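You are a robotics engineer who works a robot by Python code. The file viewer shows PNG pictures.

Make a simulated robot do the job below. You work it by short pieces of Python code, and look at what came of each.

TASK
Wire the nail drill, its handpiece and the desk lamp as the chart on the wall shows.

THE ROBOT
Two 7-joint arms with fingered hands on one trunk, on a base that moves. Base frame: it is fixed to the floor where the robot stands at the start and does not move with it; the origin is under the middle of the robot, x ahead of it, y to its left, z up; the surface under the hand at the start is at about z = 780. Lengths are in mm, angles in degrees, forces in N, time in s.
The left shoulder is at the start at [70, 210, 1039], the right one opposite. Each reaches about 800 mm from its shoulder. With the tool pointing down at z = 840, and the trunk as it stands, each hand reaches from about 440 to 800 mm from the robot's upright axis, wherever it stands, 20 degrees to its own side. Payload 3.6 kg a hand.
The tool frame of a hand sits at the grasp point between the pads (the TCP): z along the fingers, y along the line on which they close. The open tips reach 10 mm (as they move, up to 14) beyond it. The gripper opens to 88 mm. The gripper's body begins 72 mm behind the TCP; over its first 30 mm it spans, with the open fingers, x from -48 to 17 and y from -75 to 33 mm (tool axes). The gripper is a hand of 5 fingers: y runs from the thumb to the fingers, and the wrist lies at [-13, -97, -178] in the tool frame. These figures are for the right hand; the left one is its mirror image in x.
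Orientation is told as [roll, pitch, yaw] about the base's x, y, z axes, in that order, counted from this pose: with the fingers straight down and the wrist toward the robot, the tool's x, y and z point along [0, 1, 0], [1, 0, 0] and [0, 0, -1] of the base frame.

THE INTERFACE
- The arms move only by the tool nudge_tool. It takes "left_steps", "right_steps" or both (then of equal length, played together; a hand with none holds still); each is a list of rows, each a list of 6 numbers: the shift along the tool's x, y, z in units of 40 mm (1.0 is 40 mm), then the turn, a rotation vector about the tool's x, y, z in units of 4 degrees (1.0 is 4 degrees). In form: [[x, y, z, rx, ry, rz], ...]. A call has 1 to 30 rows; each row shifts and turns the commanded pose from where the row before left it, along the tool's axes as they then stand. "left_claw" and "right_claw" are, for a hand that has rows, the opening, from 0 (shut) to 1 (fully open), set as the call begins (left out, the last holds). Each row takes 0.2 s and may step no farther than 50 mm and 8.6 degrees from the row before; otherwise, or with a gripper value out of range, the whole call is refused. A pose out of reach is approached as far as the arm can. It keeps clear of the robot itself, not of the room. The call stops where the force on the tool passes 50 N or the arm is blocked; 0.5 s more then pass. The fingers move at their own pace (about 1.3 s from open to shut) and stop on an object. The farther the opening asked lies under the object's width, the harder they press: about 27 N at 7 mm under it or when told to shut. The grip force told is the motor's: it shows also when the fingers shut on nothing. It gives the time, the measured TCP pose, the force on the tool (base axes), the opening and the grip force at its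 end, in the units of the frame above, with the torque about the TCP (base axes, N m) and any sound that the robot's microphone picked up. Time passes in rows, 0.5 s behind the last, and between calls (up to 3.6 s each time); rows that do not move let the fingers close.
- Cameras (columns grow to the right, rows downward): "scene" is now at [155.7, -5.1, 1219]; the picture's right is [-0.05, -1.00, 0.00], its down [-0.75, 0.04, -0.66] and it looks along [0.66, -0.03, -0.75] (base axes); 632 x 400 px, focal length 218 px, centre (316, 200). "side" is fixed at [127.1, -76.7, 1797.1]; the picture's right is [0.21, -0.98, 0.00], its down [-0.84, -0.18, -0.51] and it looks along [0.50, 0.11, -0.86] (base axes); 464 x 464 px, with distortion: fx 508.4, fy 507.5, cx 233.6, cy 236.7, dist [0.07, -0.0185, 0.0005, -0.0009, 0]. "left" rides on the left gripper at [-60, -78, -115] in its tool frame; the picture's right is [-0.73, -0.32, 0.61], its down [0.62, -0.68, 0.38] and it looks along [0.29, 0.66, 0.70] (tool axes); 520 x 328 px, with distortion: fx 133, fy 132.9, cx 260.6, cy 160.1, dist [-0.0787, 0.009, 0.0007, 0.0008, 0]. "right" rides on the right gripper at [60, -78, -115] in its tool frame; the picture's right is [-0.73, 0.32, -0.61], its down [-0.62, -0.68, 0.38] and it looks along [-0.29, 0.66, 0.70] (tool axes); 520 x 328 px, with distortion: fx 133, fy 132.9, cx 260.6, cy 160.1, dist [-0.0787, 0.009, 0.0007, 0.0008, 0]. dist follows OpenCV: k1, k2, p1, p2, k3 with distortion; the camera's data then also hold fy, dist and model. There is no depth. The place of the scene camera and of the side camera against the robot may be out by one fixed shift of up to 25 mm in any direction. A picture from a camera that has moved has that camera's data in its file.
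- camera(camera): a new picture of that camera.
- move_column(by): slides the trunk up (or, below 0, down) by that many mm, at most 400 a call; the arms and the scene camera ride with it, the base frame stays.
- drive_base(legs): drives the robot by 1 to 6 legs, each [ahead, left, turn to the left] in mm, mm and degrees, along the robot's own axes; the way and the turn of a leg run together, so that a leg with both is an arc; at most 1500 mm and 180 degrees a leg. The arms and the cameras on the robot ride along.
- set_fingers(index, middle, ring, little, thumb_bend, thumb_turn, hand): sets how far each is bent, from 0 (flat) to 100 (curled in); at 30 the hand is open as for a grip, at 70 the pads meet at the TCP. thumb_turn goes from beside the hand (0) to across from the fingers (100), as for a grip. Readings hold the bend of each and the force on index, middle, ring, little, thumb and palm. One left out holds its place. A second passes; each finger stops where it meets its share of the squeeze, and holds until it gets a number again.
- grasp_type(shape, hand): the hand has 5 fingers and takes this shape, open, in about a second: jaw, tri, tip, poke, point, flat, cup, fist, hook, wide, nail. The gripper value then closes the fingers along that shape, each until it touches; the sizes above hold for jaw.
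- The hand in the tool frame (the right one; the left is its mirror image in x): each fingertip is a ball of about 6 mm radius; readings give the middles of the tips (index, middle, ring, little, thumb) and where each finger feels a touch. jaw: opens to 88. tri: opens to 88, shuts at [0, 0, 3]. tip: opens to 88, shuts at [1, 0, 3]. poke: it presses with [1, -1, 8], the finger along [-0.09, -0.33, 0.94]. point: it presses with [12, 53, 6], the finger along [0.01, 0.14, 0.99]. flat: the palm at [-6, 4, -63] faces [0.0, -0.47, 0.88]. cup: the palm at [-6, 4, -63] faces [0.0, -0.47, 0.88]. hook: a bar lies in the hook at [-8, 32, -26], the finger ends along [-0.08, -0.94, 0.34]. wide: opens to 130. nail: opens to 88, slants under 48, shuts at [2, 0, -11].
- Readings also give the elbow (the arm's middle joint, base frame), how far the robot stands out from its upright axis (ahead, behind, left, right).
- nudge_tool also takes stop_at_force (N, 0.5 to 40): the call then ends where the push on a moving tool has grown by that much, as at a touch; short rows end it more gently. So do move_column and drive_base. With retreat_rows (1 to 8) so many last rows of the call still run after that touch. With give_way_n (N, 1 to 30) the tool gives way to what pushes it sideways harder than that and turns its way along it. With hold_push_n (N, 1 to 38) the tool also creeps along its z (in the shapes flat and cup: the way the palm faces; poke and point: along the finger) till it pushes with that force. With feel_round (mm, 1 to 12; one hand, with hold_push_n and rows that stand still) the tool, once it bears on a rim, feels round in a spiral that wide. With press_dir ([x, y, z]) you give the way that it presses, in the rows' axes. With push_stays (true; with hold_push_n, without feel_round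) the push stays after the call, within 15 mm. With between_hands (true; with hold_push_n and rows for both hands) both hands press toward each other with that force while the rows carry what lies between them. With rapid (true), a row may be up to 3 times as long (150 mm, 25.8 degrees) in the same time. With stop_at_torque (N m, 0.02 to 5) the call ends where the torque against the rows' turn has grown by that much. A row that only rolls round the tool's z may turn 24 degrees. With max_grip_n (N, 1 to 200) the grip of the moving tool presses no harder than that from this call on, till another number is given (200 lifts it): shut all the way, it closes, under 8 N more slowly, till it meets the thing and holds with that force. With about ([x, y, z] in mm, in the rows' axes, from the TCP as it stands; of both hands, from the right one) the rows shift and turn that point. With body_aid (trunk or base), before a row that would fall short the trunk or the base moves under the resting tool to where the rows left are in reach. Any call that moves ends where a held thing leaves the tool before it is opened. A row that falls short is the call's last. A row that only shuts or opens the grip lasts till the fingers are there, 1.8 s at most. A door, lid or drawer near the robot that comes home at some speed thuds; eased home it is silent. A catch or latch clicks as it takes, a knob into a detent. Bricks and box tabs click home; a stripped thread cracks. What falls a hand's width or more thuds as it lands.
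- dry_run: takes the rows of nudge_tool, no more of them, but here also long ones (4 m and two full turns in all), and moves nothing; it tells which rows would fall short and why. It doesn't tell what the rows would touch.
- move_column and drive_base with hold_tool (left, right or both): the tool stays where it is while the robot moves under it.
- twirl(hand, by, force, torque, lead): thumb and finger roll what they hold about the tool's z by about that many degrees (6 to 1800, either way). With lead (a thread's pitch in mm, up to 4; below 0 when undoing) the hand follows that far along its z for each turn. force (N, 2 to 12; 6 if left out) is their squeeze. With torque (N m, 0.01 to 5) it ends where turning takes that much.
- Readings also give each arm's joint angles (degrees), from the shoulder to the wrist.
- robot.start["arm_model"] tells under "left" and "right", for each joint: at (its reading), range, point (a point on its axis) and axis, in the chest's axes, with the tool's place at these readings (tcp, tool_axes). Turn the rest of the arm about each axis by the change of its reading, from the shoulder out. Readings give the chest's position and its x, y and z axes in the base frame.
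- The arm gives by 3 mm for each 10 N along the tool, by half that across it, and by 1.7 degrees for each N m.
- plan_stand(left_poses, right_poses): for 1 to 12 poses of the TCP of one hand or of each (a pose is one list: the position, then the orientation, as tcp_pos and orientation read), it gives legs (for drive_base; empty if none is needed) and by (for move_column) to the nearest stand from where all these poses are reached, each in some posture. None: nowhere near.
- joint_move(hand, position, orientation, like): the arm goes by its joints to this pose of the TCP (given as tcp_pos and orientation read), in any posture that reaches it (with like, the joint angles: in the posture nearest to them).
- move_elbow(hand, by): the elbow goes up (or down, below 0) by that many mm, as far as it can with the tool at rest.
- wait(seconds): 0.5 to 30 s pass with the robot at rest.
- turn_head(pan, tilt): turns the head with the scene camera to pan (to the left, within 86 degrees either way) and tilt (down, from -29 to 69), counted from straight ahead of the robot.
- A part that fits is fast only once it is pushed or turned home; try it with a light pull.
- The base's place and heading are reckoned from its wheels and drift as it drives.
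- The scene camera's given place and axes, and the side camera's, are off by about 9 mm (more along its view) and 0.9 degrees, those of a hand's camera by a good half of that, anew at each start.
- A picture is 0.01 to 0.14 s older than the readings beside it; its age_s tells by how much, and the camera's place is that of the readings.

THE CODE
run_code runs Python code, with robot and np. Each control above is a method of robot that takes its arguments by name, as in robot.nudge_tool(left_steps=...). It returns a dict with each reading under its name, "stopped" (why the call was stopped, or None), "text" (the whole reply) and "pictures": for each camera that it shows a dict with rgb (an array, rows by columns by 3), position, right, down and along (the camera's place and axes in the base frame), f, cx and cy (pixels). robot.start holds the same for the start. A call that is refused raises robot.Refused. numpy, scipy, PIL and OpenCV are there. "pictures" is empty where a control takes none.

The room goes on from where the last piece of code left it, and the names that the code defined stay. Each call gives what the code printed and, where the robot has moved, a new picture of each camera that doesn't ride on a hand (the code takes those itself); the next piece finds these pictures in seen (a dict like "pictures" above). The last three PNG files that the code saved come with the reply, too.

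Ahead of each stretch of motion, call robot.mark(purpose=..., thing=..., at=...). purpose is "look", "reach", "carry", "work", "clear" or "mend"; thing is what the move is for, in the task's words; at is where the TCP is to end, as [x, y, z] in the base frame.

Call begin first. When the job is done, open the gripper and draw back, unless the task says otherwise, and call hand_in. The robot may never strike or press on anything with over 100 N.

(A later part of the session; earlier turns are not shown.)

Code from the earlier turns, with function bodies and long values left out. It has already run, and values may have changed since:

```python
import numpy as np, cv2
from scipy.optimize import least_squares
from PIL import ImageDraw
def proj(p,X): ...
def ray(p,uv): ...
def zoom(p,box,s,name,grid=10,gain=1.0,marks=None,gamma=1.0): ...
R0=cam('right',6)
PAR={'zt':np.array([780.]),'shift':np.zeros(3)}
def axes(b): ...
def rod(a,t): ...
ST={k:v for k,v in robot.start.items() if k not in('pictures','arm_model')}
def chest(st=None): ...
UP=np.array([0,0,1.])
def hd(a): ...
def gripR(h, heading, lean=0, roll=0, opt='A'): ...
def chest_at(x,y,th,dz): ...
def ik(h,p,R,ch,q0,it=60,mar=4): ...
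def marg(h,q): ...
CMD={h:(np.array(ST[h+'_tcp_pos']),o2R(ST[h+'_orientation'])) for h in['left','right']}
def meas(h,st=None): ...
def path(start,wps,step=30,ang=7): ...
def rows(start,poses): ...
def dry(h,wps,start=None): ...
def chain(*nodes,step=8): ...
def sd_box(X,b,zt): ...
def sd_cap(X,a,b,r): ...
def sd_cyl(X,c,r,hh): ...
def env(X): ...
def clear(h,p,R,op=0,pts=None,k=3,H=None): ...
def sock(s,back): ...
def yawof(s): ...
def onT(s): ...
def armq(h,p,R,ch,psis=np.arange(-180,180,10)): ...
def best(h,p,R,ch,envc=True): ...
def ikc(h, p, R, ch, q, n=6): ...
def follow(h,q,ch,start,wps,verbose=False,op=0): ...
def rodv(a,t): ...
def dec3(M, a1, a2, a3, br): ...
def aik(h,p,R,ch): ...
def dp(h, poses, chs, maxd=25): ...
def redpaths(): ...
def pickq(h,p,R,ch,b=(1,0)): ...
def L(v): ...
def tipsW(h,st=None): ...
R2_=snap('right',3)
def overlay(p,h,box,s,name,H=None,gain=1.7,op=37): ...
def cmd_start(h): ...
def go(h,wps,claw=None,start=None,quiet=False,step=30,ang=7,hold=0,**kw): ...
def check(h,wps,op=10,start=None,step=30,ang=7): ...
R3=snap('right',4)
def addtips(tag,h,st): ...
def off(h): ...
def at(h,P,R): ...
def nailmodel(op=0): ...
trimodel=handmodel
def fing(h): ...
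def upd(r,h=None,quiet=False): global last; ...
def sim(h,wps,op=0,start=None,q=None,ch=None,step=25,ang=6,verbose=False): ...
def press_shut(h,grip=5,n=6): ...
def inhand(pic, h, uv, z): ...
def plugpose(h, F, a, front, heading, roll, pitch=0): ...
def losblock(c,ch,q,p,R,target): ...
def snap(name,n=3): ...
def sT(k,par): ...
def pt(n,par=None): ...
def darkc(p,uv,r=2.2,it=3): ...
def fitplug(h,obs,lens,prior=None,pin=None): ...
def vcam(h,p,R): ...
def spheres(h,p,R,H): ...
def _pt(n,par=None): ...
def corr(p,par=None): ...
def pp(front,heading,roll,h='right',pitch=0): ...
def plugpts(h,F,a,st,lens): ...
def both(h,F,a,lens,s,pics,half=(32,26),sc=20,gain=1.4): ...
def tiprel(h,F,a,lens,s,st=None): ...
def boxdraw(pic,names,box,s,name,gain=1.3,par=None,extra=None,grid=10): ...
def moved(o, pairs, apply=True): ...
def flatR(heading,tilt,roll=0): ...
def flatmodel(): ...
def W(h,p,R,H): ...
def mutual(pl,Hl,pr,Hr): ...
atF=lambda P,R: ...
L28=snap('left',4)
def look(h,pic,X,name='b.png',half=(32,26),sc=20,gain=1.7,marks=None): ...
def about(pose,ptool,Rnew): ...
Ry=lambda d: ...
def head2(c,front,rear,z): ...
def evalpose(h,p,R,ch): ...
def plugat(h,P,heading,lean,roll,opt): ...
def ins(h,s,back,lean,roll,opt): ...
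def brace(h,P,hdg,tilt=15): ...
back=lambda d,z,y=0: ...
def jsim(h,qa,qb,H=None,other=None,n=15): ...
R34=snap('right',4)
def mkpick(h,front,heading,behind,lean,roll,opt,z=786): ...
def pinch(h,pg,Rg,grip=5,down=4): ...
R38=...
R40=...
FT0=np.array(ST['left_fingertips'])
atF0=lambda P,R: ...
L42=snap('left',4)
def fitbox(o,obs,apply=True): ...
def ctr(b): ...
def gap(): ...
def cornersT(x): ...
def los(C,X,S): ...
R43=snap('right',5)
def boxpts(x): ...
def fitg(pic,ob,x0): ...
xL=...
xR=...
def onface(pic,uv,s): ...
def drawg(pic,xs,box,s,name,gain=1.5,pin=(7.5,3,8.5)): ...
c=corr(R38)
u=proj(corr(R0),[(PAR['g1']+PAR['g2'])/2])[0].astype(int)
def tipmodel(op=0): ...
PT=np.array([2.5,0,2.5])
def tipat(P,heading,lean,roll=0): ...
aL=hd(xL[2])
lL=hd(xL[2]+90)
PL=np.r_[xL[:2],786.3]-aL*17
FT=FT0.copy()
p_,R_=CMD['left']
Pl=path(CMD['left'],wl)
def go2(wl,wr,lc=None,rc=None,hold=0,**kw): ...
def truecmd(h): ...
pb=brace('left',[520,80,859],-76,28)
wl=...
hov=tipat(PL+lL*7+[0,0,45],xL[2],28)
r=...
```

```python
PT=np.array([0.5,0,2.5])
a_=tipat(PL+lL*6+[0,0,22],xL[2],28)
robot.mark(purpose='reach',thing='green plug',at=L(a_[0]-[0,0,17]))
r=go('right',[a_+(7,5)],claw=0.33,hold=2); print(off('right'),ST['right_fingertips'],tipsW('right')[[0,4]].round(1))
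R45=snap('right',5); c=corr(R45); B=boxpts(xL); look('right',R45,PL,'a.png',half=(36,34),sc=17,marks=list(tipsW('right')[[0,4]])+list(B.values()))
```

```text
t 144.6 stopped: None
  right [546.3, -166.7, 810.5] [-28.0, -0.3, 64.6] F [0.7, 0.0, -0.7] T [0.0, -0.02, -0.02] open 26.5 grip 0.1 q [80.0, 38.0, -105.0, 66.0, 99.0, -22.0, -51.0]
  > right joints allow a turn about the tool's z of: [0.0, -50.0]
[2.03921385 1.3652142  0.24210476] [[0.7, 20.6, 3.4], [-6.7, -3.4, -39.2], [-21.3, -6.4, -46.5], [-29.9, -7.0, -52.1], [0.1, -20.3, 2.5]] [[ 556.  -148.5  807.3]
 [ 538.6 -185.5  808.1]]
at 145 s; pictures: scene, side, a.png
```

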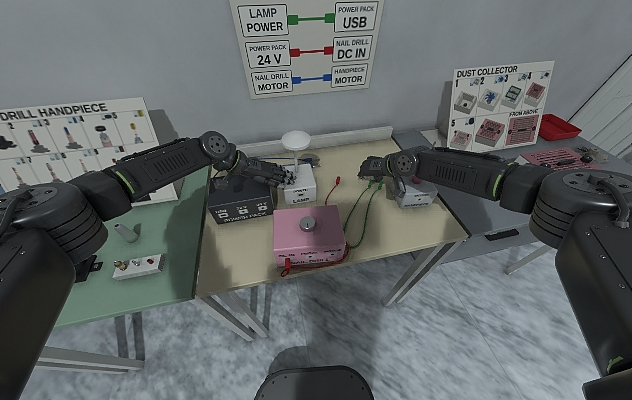

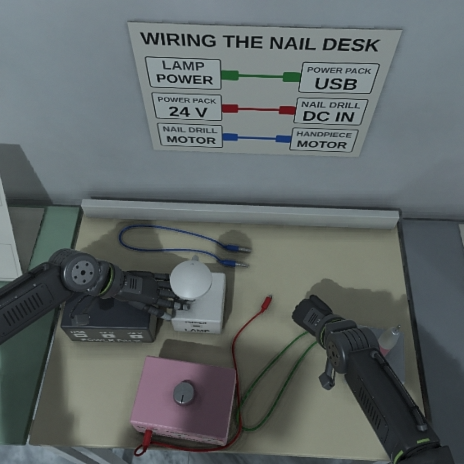

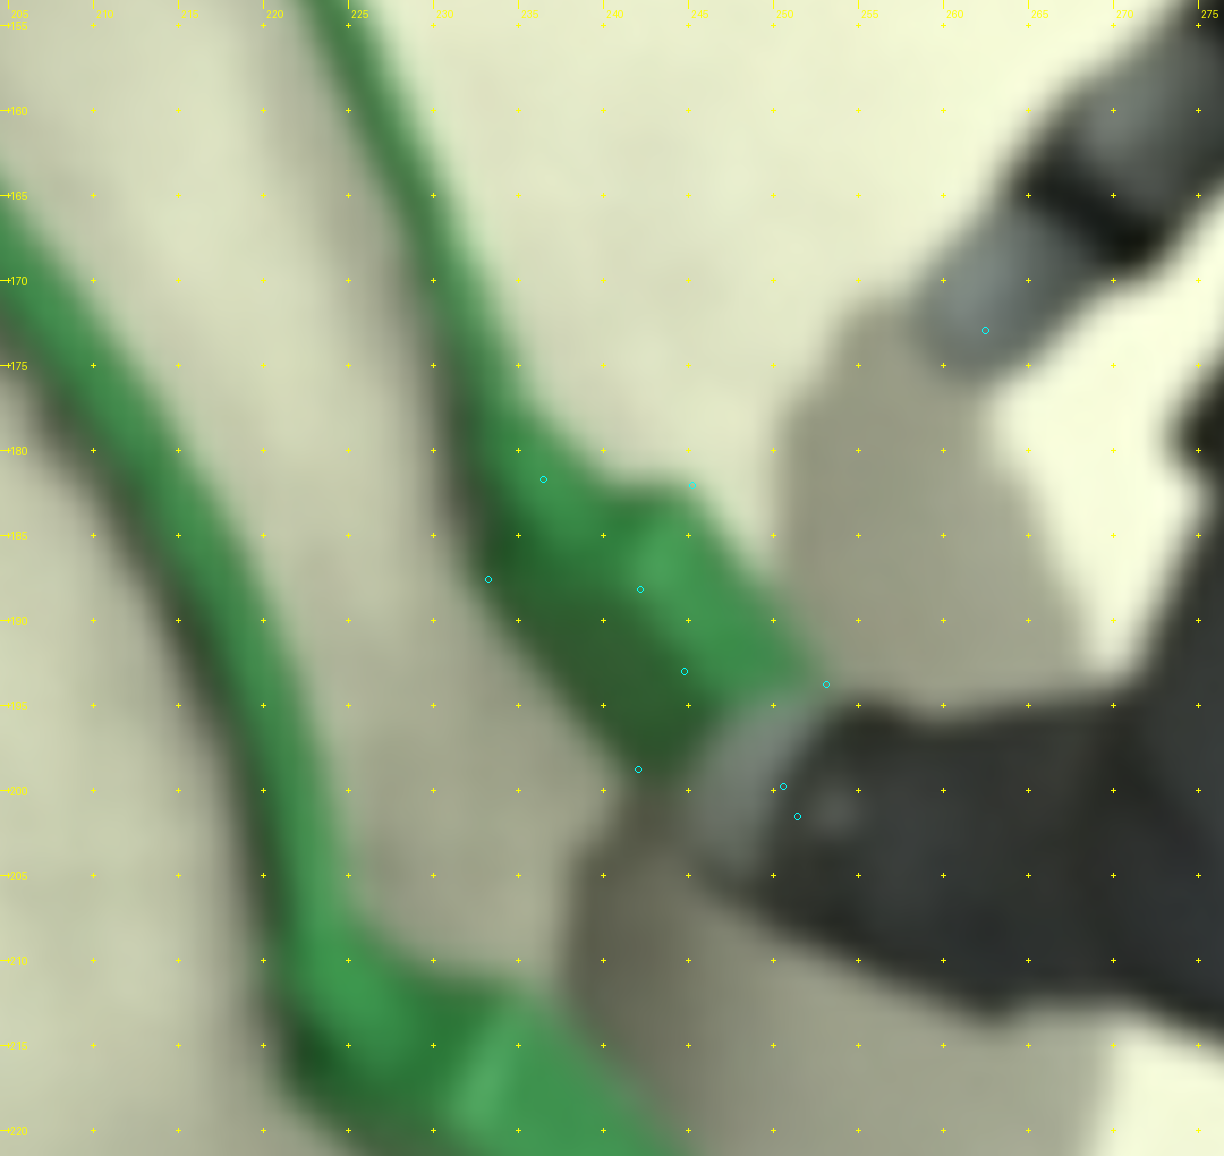

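```python
p_,R_=CMD['right']; th=tipsW('right')[4]; o=np.r_[PL[:2],PAR['zt'][0]]
tg=lambda lat,h,al=0.5:(p_+(o+lL*lat+UP*h+aL*al-th),R_)
r=go('right',[tg(-14.5,11.3)+(6,5)])
robot.mark(purpose='work',thing='green plug (lay it flat)',at=L(tg(-2.5,12)[0]))
r=go('right',[tg(-11,11.3)+(2,5),tg(-5,13.3)+(2,5),tg(-2.5,12.5)+(2,5)]); d=tipsW('right')[[0,4]]-o; print(d@np.array([aL,lL,UP]).T,ST['right_finger forces'])
R46=snap('right',5); look('right',R46,PL+lL*8,'a.png',half=(36,34),sc=17,marks=list(tipsW('right')[[0,4]])+list(boxpts(np.r_[xL[:2]+lL[:2]*11,xL[2],24.2,13.2,9.2]).values()))
L46=snap('left',5); look('left',L46,PL+lL*8,'b.png',half=(24,20),sc=24,gain=1.3)
```

```text
t 145.9 stopped: None
  right [549.2, -164.3, 794.0] [-28.0, -0.3, 64.6] F [-0.5, -0.1, 0.4] T [-0.01, 0.0, 0.01] open 26.5 grip 0.1 q [78.0, 37.0, -104.0, 64.0, 100.0, -21.0, -54.0]
  > right joints allow a turn about the tool's z of: [0.0, -50.0]
t 148.2 stopped: None
  right [554.3, -155.2, 795.6] [-28.0, -0.3, 64.6] F [0.4, 0.2, 0.2] T [0.0, -0.02, 0.0] open 26.5 grip 0.0 q [77.0, 35.0, -104.0, 62.0, 100.0, -22.0, -53.0]
  > right joints allow a turn about the tool's z of: [0.0, -40.0]
[[ 1.23679437 38.33192644 12.16097528]
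 [ 1.40295106 -2.57295169 13.02314538]] [0.1, 0.1, 0.0, 0.0, 0.0, 0.0]
at 148 s; pictures: scene, side, a.png, b.png
```

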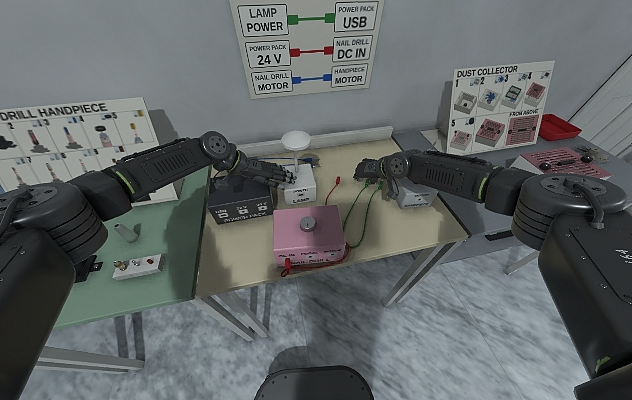

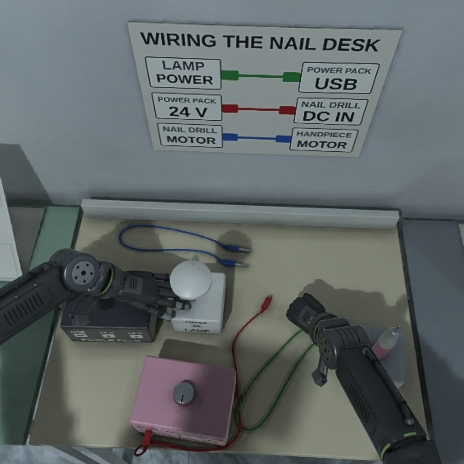

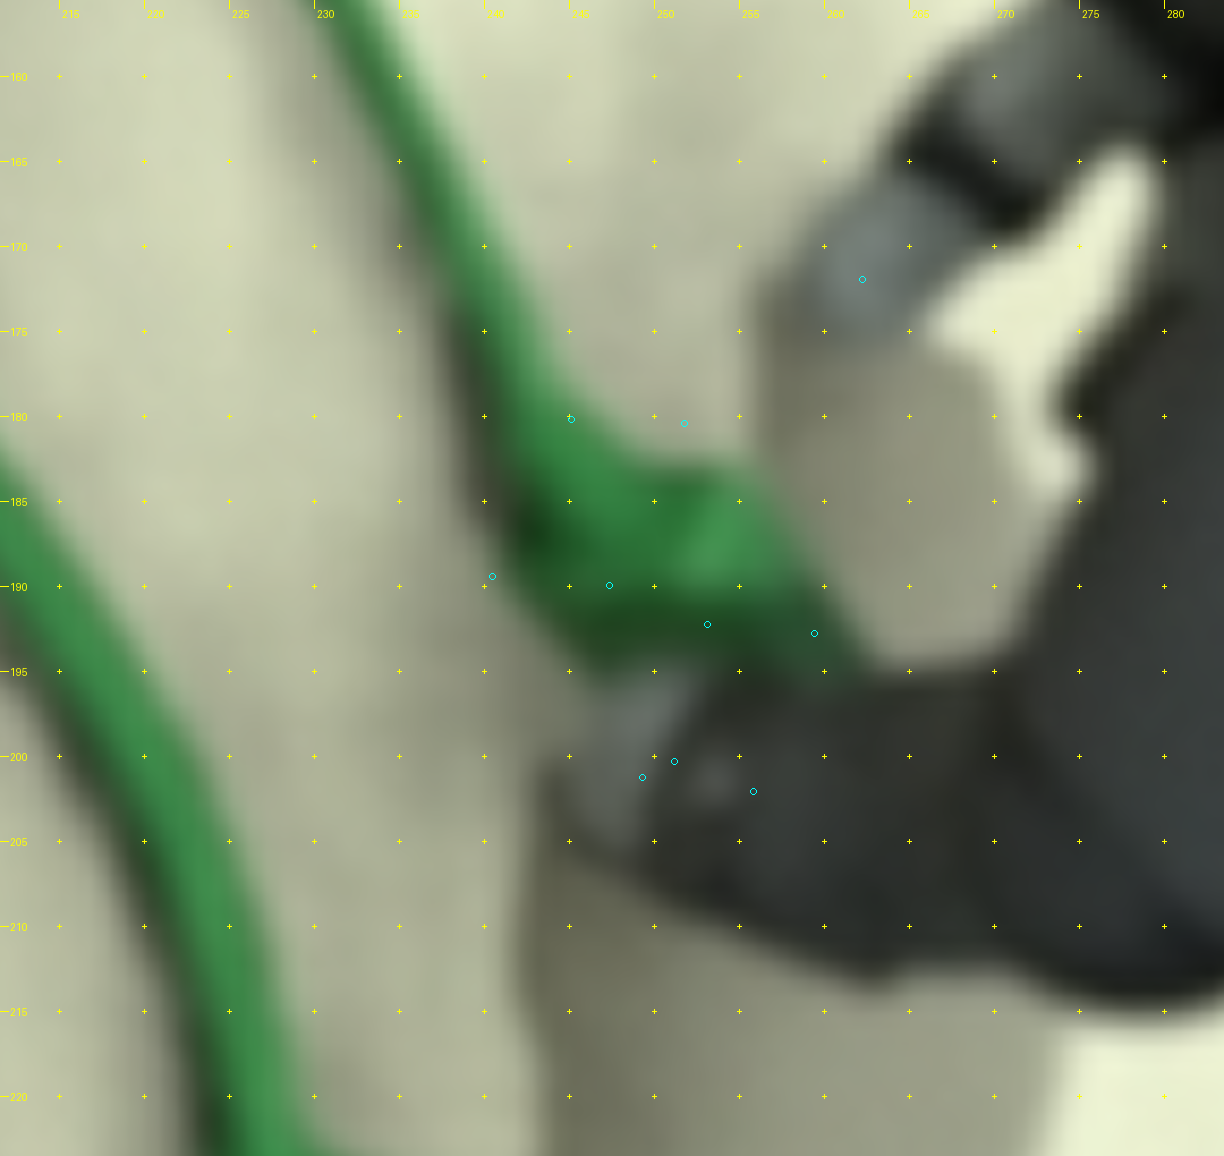

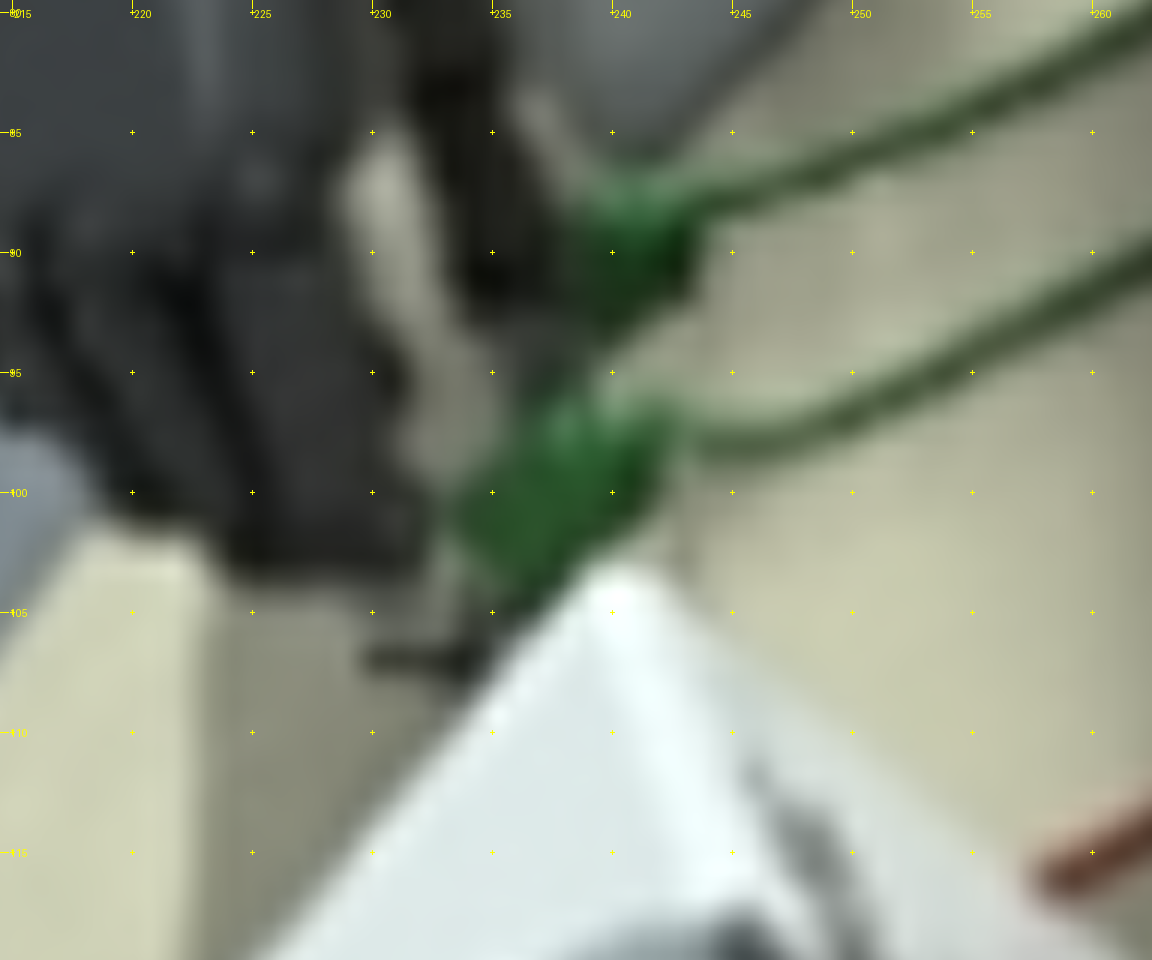

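```python
GD=(24.2,9.3,13.1)
def gbox(F,a,w,D=GD):
    # F: middle of the front face, a: axis, w: direction of the thin side (to the left when it stands)
    u=np.cross(a,w); return {t+e+s:F+u*D[2]/2*(1 if t=='t' else -1)-a*D[0]*(e=='B')+w*D[1]/2*(1 if s=='L' else -1) for t in'tb' for e in'FB' for s in'LR'}
def ondesk(x):
    a=hd(x[2]); ph=np.radians(x[3]); w=rod(a,-ph)@hd(x[2]+90); h=abs(np.cos(ph))*GD[2]/2+abs(np.sin(ph))*GD[1]/2
    return gbox(np.r_[x[:2],PAR['zt'][0]+h],a,w)
def drawbox(pic,Bs,X,name,half=(30,26),sc=20,gain=1.6,marks=None):
    c=corr(pic); u=proj(c,[X])[0].astype(int); box=np.array((u[0]-half[0],u[1]-half[1],u[0]+half[0],u[1]+half[1])); im=zoom(pic,tuple(box),sc,None,grid=5,gain=gain,marks=None if marks is None else proj(c,marks)); d=ImageDraw.Draw(im)
    for B,col in zip(Bs,[(255,0,0),(0,120,255),(255,255,255)]):
        for k in B:
            for j in B:
                if k<j and sum(x!=y for x,y in zip(k,j))==1:
                    v=(proj(c,[B[k],B[j]])-box[:2]+.5)*sc; d.line([tuple(v[0]),tuple(v[1])],fill=col)
    im.save(name)
def segd(c,B,k,j,uv):
    p,q=proj(c,[B[k],B[j]]); d=(q-p)/np.linalg.norm(q-p); e=np.array(uv)-p; return e[0]*d[1]-e[1]*d[0]
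c=corr(R46)
def f(x):
    B=ondesk(x); return np.r_[np.concatenate([proj(c,[B[k]])[0]-u for k,u in{'bBR':(241.5,189.3),'tBR':(251.7,190.3),'tBL':(256.3,183)}.items()]),segd(c,B,'tBL','tFL',(262.7,194.5)),segd(c,B,'bBR','bFR',(246.3,195.8))]
s=least_squares(f,[566,-170,-25,0]); print(s.x.round(1),s.fun.round(1),(s.x[:2]-xL[:2])@lL[:2]); xg=s.x
drawbox(R46,[ondesk(xg)],PL+lL*8,'a.png')
```

```text
[ 568.8 -169.3  -25.    -2. ] [ 0.7 -0.1  0.2 -0.1 -1.2  0.4  0.6 -0.7] 11.215413549085191
at 148 s; pictures: a.png
```

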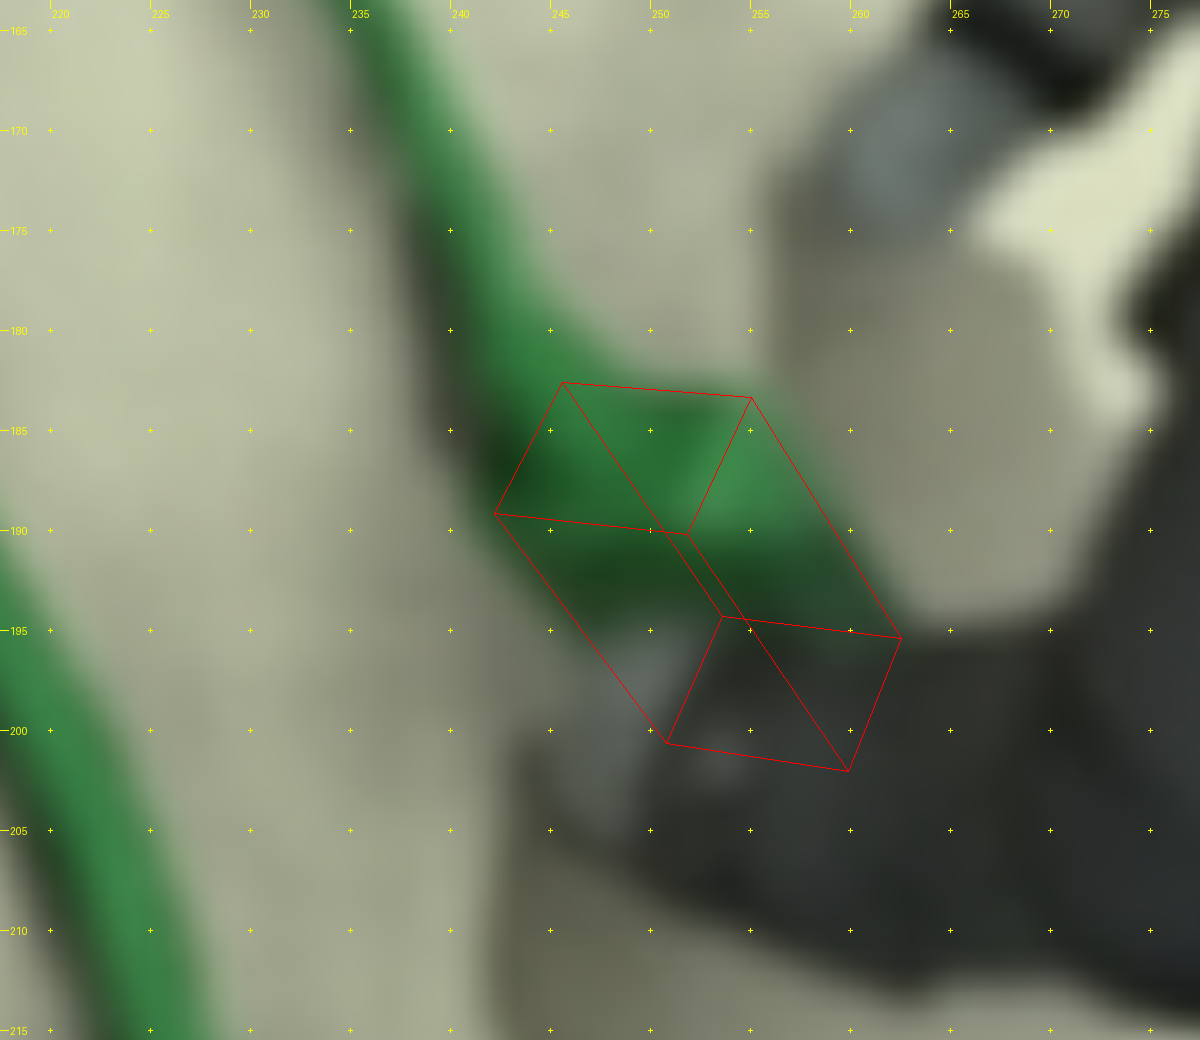

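```python
D46=snap('side',5); S46=snap('scene',5)
def ov(pic,h,H,X,half,sc,name,gain=2.0):
    q=corr(pic); u=proj(q,[X])[0].astype(int); box=(u[0]-half[0],u[1]-half[1],u[0]+half[0],u[1]+half[1]); im=zoom(pic,box,sc,None,gain=gain,gamma=0.8,marks=proj(q,tipsW(h,pic['st']))); d=ImageDraw.Draw(im); P_,R_=meas(h,pic['st'])
    for n,v in H.items():
        v=np.array(v)[::2]; Xw=(v[:,:3]*[1 if h=='right' else -1,1,1])@R_.T+P_; uv=proj(q,Xw); dist=(Xw-q['position'])@q['along']
        for (a,b),r in zip(uv,v[:,3]*pic['f']/dist*sc):
            a=(a-box[0]+.5)*sc;b=(b-box[1]+.5)*sc; d.ellipse([a-r,b-r,a+r,b+r],outline=(255,80,80) if n!='index' else (80,255,255))
    im.save(name)
Hm=tipmodel(8.5); Hm['index']=[np.r_[v[0]-5.5*min(1,(v[2]+62)/62),v[1:]] for v in Hm['index']]
Xc=meas('right')[0]+[-30,0,40]
ov(D46,'right',Hm,Xc,(40,45),13,'a.png'); ov(S46,'right',Hm,Xc,(32,24),18,'b.png')
def tipA(P,heading,lean=0,roll=0,h='right'): R=gripR(h,heading,lean,roll,'A'); return (np.array(P,float)-R@(PT*[1 if h=='right' else -1,1,1]),R)
Pg=np.r_[xg[:2],788]-hd(xg[2])*17
TK={'pick':('right',tipA(Pg,xg[2],0,0)),'pick10':('right',tipA(Pg,xg[2],10,-8)),'lamp':('right',tipA(sock('lamp:pw',28),8.2,0,80)),'lbr':('left',meas('left')),
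'r2':('right',plugat('right',[565,-65,786],-15,40,0,'B')),'24':('right',ins('right','pack:24',30,40,25,'B')),'usb':('right',tipA(sock('pack:usb',28),10.6,0,76)),'pbr':('left',brace('left',[480,275,868],-70))}
for k,(h,ps_) in TK.items():
    if h=='right': print(k,clear(h,*ps_,0,None,3,tipmodel() if k not in('r2','24') else nailmodel()))
res=[]
for x in(-100,-60,-20,10):
  for y in(130,200,270,340):
    for th in(-30,-15,0):
      for dz in(100,200,280):
        ch=chest_at(x,y,th,dz); v=[]
        for k,(h,(p_,R_)) in TK.items():
            v.append(round(evalpose(h,p_,R_,ch)[0].max()))
            if v[-1]<0: break
        else: res.append((min(v),x,y,th,dz,v))
print(list(TK))
for r_ in sorted(res)[::-1][:14]: print(r_)
```

```text
pick [(41, 'hp', 'index'), (78, 'head', 'wrist'), (93, 'stem', 'wrist')]
pick10 [(47, 'hp', 'index'), (48, 'head', 'wrist'), (57, 'stem', 'wrist')]
lamp [(12, 'lamp', 'index'), (19, 'drill', 'little'), (78, 'knob', 'little')]
r2 [(42, 'lamp', 'index'), (68, 'drill', 'cam'), (88, 'hp', 'wrist')]
24 [(5, 'drill', 'thumb'), (12, 'pack', 'little'), (25, 'knob', 'cam')]
usb [(11, 'pack', 'index'), (21, 'drill', 'flange'), (31, 'head', 'wrist')]
['pick', 'pick10', 'lamp', 'lbr', 'r2', '24', 'usb', 'pbr']
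(7, 10, 270, 0, 200, [9, 7, 32, 36, 61, 24, 26, 40])
(6, -20, 130, 0, 200, [10, 6, 41, 49, 63, 29, 25, 53])
(5, 10, 340, 0, 100, [5, 5, 21, 27, 57, 9, 26, 28])
(5, 10, 200, 0, 200, [11, 5, 38, 47, 64, 28, 25, 41])
(5, -20, 340, 0, 100, [5, 5, 19, 24, 55, 14, 27, 35])
(4, -20, 200, 0, 200, [10, 4, 36, 44, 63, 31, 25, 48])
(2, 10, 130, 0, 200, [6, 2, 42, 49, 61, 25, 24, 46])
(2, -20, 270, 0, 100, [3, 2, 26, 37, 60, 16, 25, 33])
(2, -60, 130, 0, 100, [2, 5, 35, 44, 59, 30, 24, 46])
(1, 10, 270, 0, 100, [3, 1, 29, 39, 55, 10, 23, 27])
(1, 10, 270, -15, 100, [7, 1, 26, 39, 58, 21, 25, 16])
(0, 10, 200, 0, 100, [3, 0, 35, 44, 48, 15, 22, 28])
at 148 s; pictures: a.png, b.png
```

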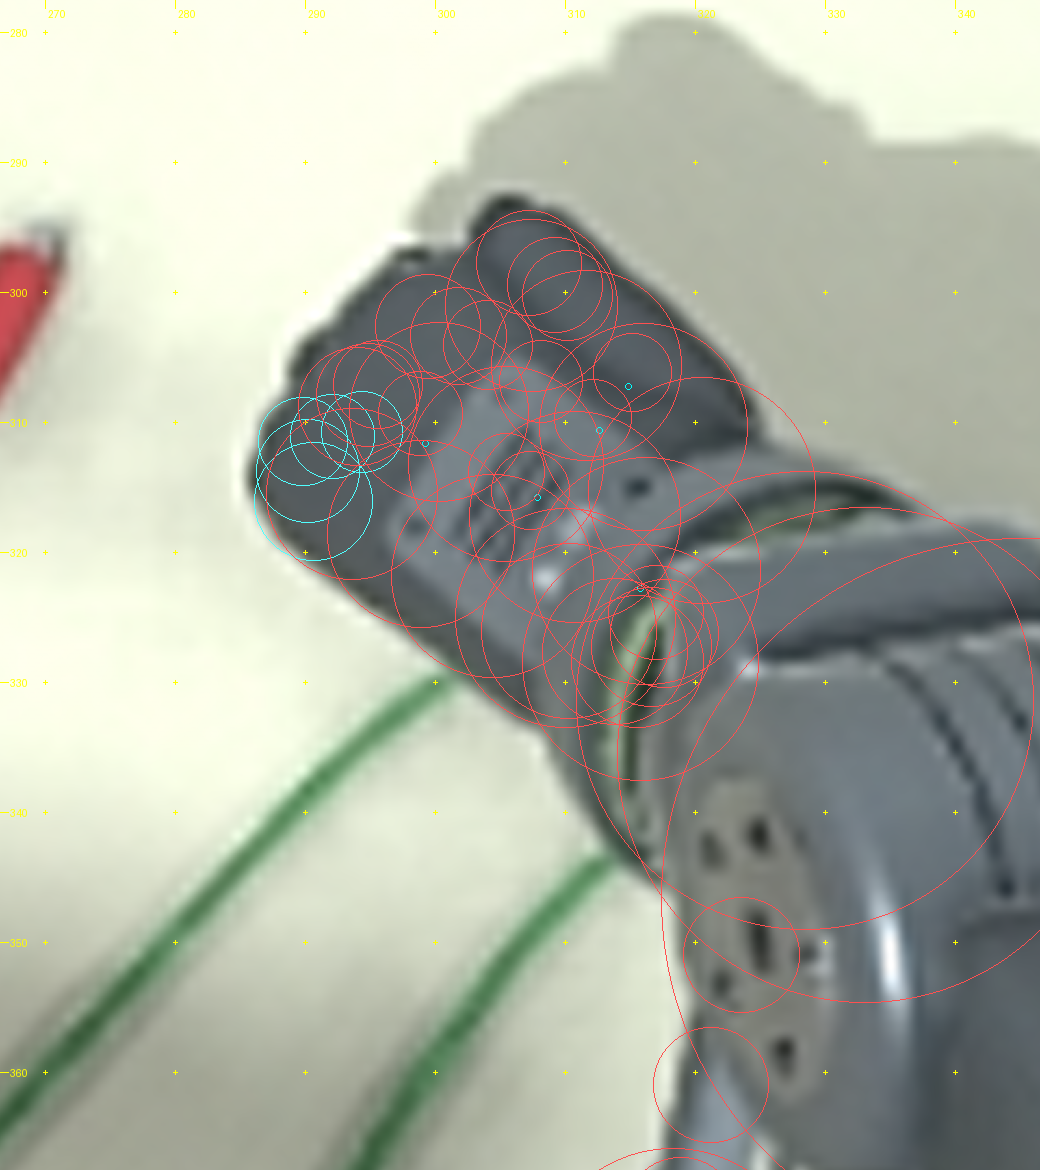

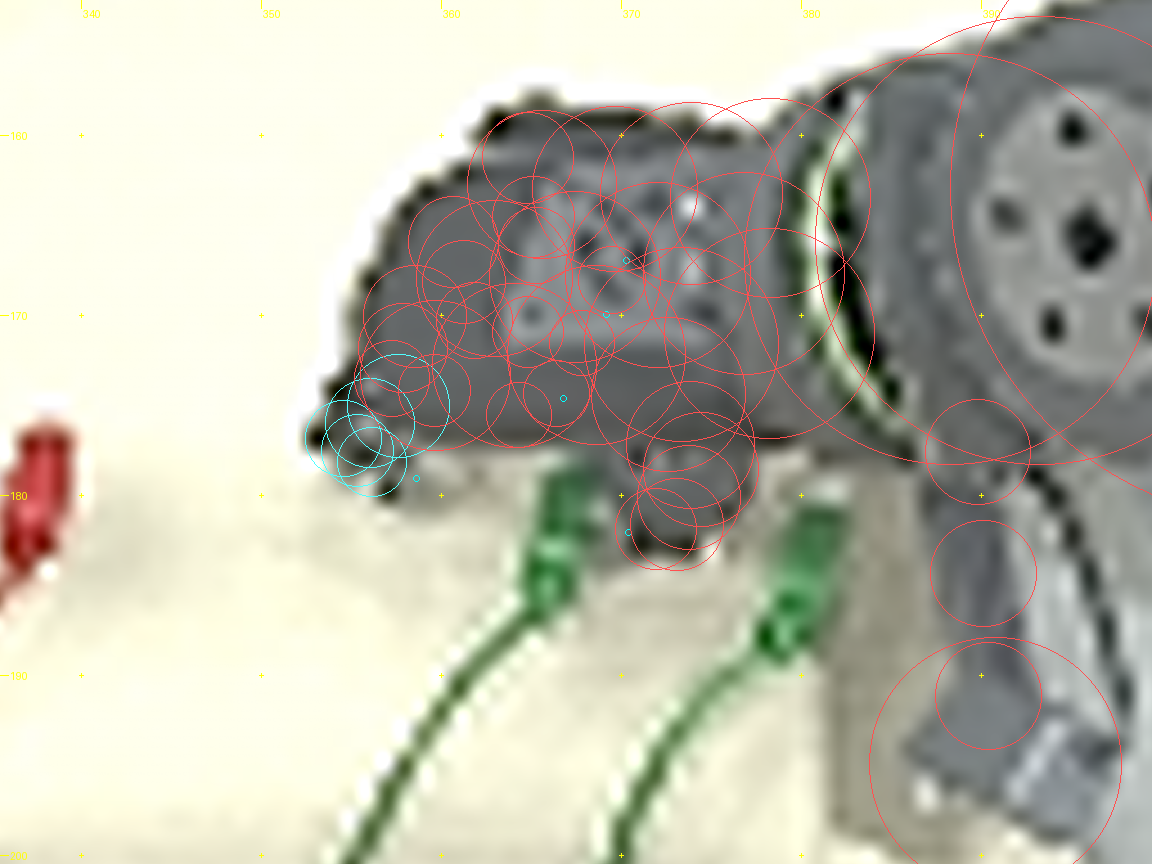

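```python
for st in[(-135,55,0,100),(-60,130,0,150),(-30,130,0,200),(-30,130,0,240),(-30,200,0,200),(-40,200,10,200),(-40,130,15,200),(-60,270,15,200)]:
    ch=chest_at(*st); o=[]
    for hdg in(-25,5):
        for lean in(0,10,20):
            sc,d=evalpose('right',*tipA(Pg,hdg,lean,0),ch); o.append(sc[1].round().astype(int).tolist())
    sc,d=evalpose('right',*tipA(Pg,-25,10,0),ch)
    print(st,o, None if d is None else d[0][1,0,d[1][1,0].argmax()].round(0))
    print('     ',{k:evalpose(h,p_,R_,ch)[0][1].round().astype(int).tolist() for k,(h,(p_,R_)) in list(TK.items())[2:]})
```

```text
(-135, 55, 0, 100) [[-99, -99], [-99, -99], [-99, -99], [-99, -99], [10, 10], [14, 14]] None
      {'lamp': [28, 25], 'lbr': [37, 34], 'r2': [48, 48], '24': [25, 27], 'usb': [16, 16], 'pbr': [31, 25]}
(-60, 130, 0, 150) [[-99, -99], [9, 7], [6, 5], [10, 10], [13, 13], [14, 13]] [ 79. -14. 137.  33.   7.  64. -51.]
      {'lamp': [36, 33], 'lbr': [38, 46], 'r2': [52, 62], '24': [14, 32], 'usb': [25, 25], 'pbr': [47, 43]}
(-30, 130, 0, 200) [[-99, -99], [8, 6], [7, 5], [12, 12], [14, 14], [15, 13]] [ 75. -15. 137.  38.   7.  57. -47.]
      {'lamp': [39, 37], 'lbr': [35, 50], 'r2': [49, 63], '24': [6, 30], 'usb': [25, 25], 'pbr': [53, 44]}
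(-30, 130, 0, 240) [[-99, -99], [-99, -99], [11, 9], [15, 15], [17, 17], [18, 17]] None
      {'lamp': [38, 35], 'lbr': [41, 50], 'r2': [58, 58], '24': [2, 33], 'usb': [26, 26], 'pbr': [52, 44]}
(-30, 200, 0, 200) [[-99, -99], [10, 10], [11, 10], [15, 15], [17, 17], [20, 17]] [  75.   17. -136.   37.  -90.   71.  -30.]
      {'lamp': [35, 31], 'lbr': [30, 43], 'r2': [62, 60], '24': [5, 32], 'usb': [26, 26], 'pbr': [50, 50]}
(-40, 200, 10, 200) [[11, 8], [11, 11], [11, 8], [15, 15], [18, 18], [19, 18]] [  77.   34. -135.   51.  -95.   70.  -23.]
      {'lamp': [38, 33], 'lbr': [26, 26], 'r2': [63, 61], '24': [1, 30], 'usb': [25, 25], 'pbr': [52, 50]}
(-40, 130, 15, 200) [[13, 10], [9, 5], [8, 8], [12, 12], [14, 14], [15, 15]] [  80.   35. -137.   60.  -93.   72.  -13.]
      {'lamp': [44, 40], 'lbr': [28, 28], 'r2': [45, 62], '24': [-1, 27], 'usb': [24, 24], 'pbr': [45, 40]}
(-60, 270, 15, 200) [[-99, -99], [15, 15], [17, 11], [22, 22], [25, 25], [26, 24]] [  71.   43. -128.   40.  -96.   66.  -35.]
      {'lamp': [30, 25], 'lbr': [-99, -99], 'r2': [59, 49], '24': [10, 27], 'usb': [26, 26], 'pbr': [43, 43]}
at 148 s; pictures: none, as the robot has not moved
```

```python
def simq(h,poses,q,ch,H,step=1):
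    # follow poses with a widest-margin path that starts near q; report joints and link clearance
    V=None;hist=[]
    for k,(p,R) in enumerate(poses):
        sc,d=evalpose(h,p,R,ch)
        if d is None: print('out of reach at',k,p.round()); return
        Q=d[0].reshape(-1,7); m=d[1].ravel(); keep=m>-5; Q=Q[keep]; m=m[keep]
        if V is None: V=np.where(np.abs(Q-q).max(1)<45,m,-99); hist.append((Q,None))
        else:
            D=np.abs(Q[:,None]-hist[-1][0][None]).max(-1); C=np.where(D<28,V[None]-D*2e-2,-99); j=C.argmax(1); V=np.minimum(C.max(1),m); hist.append((Q,j))
    i=V.argmax(); v=V[i]; qs=[]
    for Q,j in hist[::-1]: qs.append(Q[i]); i=j[i] if j is not None else 0
    qs=np.array(qs[::-1]); print('margin',round(v),'hand clearance',min(clear(h,p,R,0,None,1,H)[0]+(k,) for k,(p,R) in enumerate(poses))); print(qs[::step].round().astype(int)); return qs
chN=chest_at(-40,200,10,200); p_,R_=meas('right'); st_=(p_+[0,0,100],R_); q_,ok=ik('right',*st_,chN,ST['right_joint angles']); print(q_.round(),ok)
def tipY(P,yaw,lean=0,roll=0): return tipA(P,yaw+90,lean,roll)
w1=[tipY([530,-170,890],0,0,10),tipY([530,-170,870],-60,5,10),tipA(Pg+[0,0,40],-25,10,0),tipA(Pg,-25,10,0)]
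w2=[tipA(Pg+[0,0,40],-25,10,0),tipA([490,-90,870],-5,8,40),tipA([462,-30,860],8,5,75),tipA(sock('lamp:pw',31),8.2,5,82)]
ps=[st_]+path(st_,w1,20,6); qs=simq('right',ps,q_,chN,tipmodel(3),5)
ps=[w1[-1]]+path(w1[-1],w2,20,6); qs2=simq('right',ps,qs[-1],chN,tipmodel(0),4)
ps=[w1[-1]]+path(w1[-1],w2,20,6); qs2=simq('right',ps,[77,34,-135,51,-95,70,-23],chN,tipmodel(0),4)
```

```text
[  77.   78. -109.   87.  123.  -17.  -84.] True
margin 8 hand clearance (41, 'hp', 'index', 35)
[[  50   78  -76   87  109  -22  -76]
 [  56   78  -82   91   77  -25  -17]
 [  65   77  -89   90   68  -36   19]
 [  79   75 -106   90   63  -43   52]
 [  86   71 -117   92   55  -51   90]
 [  89   65 -123   89   57  -61  120]
 [  90   49 -135   78   69  -68  147]
 [  81   36 -137   56   86  -71  158]]
margin 6 hand clearance (10, 'drill', 'palm', 22)
[[  77   34 -135   51   85  -70  157]
 [  84   50 -124   75   75  -73  158]
 [  78   67 -108   92   74  -64  147]
 [  72   74 -102   94   92  -50  124]
 [  56   71  -89   84  121  -49   89]
 [  52   64  -90   82  132  -45   80]]
margin 6 hand clearance (10, 'drill', 'palm', 22)
[[  77   34 -135   51  -95   70  -23]
 [  84   50 -124   75 -105   73  -22]
 [  78   67 -108   92 -106   64  -33]
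 [  72   74 -102   94  -88   50  -56]
 [  56   71  -89   84  -58   49  -91]
 [  52   64  -90   82  -48   45 -100]]
at 148 s; pictures: none, as the robot has not moved
```

```python
CMD['left']=(CMD['left'][0],CMD['left'][1]); tc=truecmd('left'); print('left cmd',tc.round(1),'meas',meas('left')[0]); CMD['left']=(tc,CMD['left'][1])
p_,R_=CMD['right']
robot.mark(purpose='mend',thing='green plug (it did not tip over; grip it from its other side)',at=L(tipA(Pg,-25,10,0)[0]))
r=go2([(pb[0]+[-3,8,14],pb[1],12,5)],[(p_-lL*3+[0,0,2],R_,4,5),(p_-lL*3+[0,0,22],R_,12,5)])
if r:
    print(tipsW('left').round(0).tolist(),off('left'))
    r=upd(robot.move_column(by=100,hold_tool='left')); print(ST['chest position'])
    r=upd(robot.drive_base(legs=[[107.5,136.5,10.2]],hold_tool='both')); print(ST['robot x, y, heading'],ST['chest position'],tipsW('left').round(0).tolist())
```

```text
left cmd [493.6 165.1 821.7] meas [494.6 165.2 830.2]
t 150.4 stopped: None
  left [490.0, 175.0, 856.1] [3.6, 0.2, -77.9] F [-0.4, -0.9, 0.1] T [0.0, 0.03, -0.02] open 0.0 grip 0.1 q [82.0, 32.0, -94.0, 64.0, 117.0, -53.0, -59.0]
  right [552.3, -157.0, 816.2] [-28.0, -0.2, 64.6] F [-1.2, -0.2, 0.1] T [0.06, -0.03, -0.02] open 26.5 grip 0.0 q [82.0, 37.0, -108.0, 67.0, 99.0, -22.0, -49.0]
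  > left joints allow a turn about the tool's z of: [30.0, -30.0]
  > right joints allow a turn about the tool's z of: [0.0, -50.0]
[[495.0, 94.0, 874.0], [517.0, 89.0, 873.0], [532.0, 100.0, 878.0], [546.0, 123.0, 888.0], [465.0, 121.0, 892.0]] [ 0.19001555 -1.94718165 -0.32216084]
t 152.5 stopped: None
  left [489.8, 173.4, 854.3] [3.6, 0.2, -77.9] F [-0.2, 0.6, -0.2] T [-0.01, 0.01, 0.03] open 80.6 grip 0.0 q [71.0, 25.0, -94.0, 50.0, 119.0, -48.0, -71.0]
  right [552.1, -155.6, 916.1] [-27.9, -0.3, 64.7] F [-0.8, -0.8, 0.4] T [0.0, 0.01, 0.01] open 26.5 grip 0.0 q [83.0, 37.0, -108.0, 67.0, 99.0, -22.0, -48.0]
[-127.9, 51.2, 1234.0]
t 156.8 stopped: None
  left [492.1, 178.7, 856.3] [3.6, 0.3, -77.2] F [-0.1, -1.8, -0.3] T [0.03, 0.0, -0.02] open 80.6 grip 0.0 q [75.0, 5.0, -106.0, 65.0, 104.0, -34.0, -39.0]
  right [558.0, -150.2, 916.0] [-28.0, -0.5, 65.0] F [0.0, 0.1, -0.1] T [0.01, 0.03, -0.03] open 26.6 grip 0.0 q [75.0, 81.0, -103.0, 91.0, 112.0, -20.0, -73.0]
[-34.0, 195.4, 10.5] [-31.3, 197.3, 1240.3] [[499.0, 97.0, 875.0], [520.0, 93.0, 873.0], [535.0, 104.0, 878.0], [549.0, 127.0, 888.0], [468.0, 124.0, 892.0]]
at 157 s; pictures: scene, side
```

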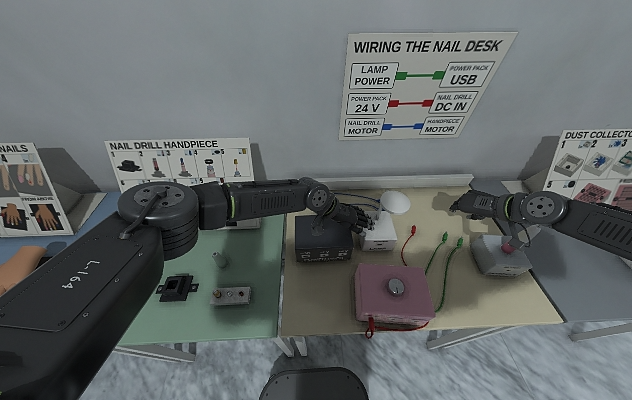

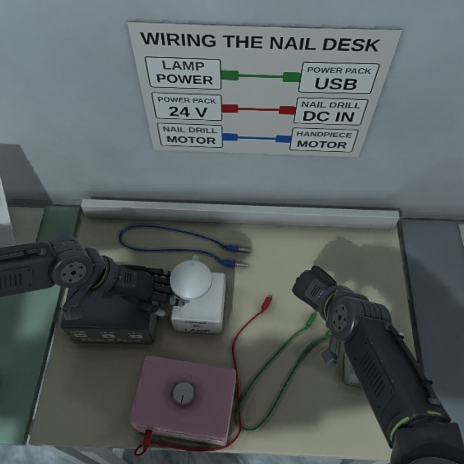

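```python
CMD['left']=meas('left'); CMD['right']=meas('right')
S47=snap('scene',5); L47=snap('left',5); R47=snap('right',5); c=corr(S47)
for s_ in('pack:usb','pack:12','pack:24','lamp:pw','drill:ped','drill:mot','hp:mot'):
    u=proj(c,[pt(s_)])[0]; print(s_,u.round(1))
boxdraw(S47,['drill','lamp','pack','hp'],(285,190,545,345),5,'a.png',extra=[pt(s_) for s_ in('pack:usb','pack:12','pack:24','lamp:pw','drill:ped','drill:mot','hp:mot')])
look('left',L47,pt('lamp:pw'),'b.png',half=(24,20),sc=24,gain=1.0,marks=[pt('lamp:pw'),pt('lamp.tFR'),pt('pack.tFR')])
zoom(R47,(0,0,520,328),2,'c.png',grid=20,gain=1.3,marks=proj(corr(R47),list(ondesk(xg).values())+[pt('lamp.tFR'),pt('lamp.tBR'),pt('hp.tBL')]))
```

```text
pack:usb [305.7 256.5]
pack:12 [324.3 255.5]
pack:24 [342.8 254.5]
lamp:pw [379.8 245.2]
drill:ped [393.4 320.8]
drill:mot [416.5 322.7]
hp:mot [509.  271.6]
at 157 s; pictures: a.png, b.png, c.png
```

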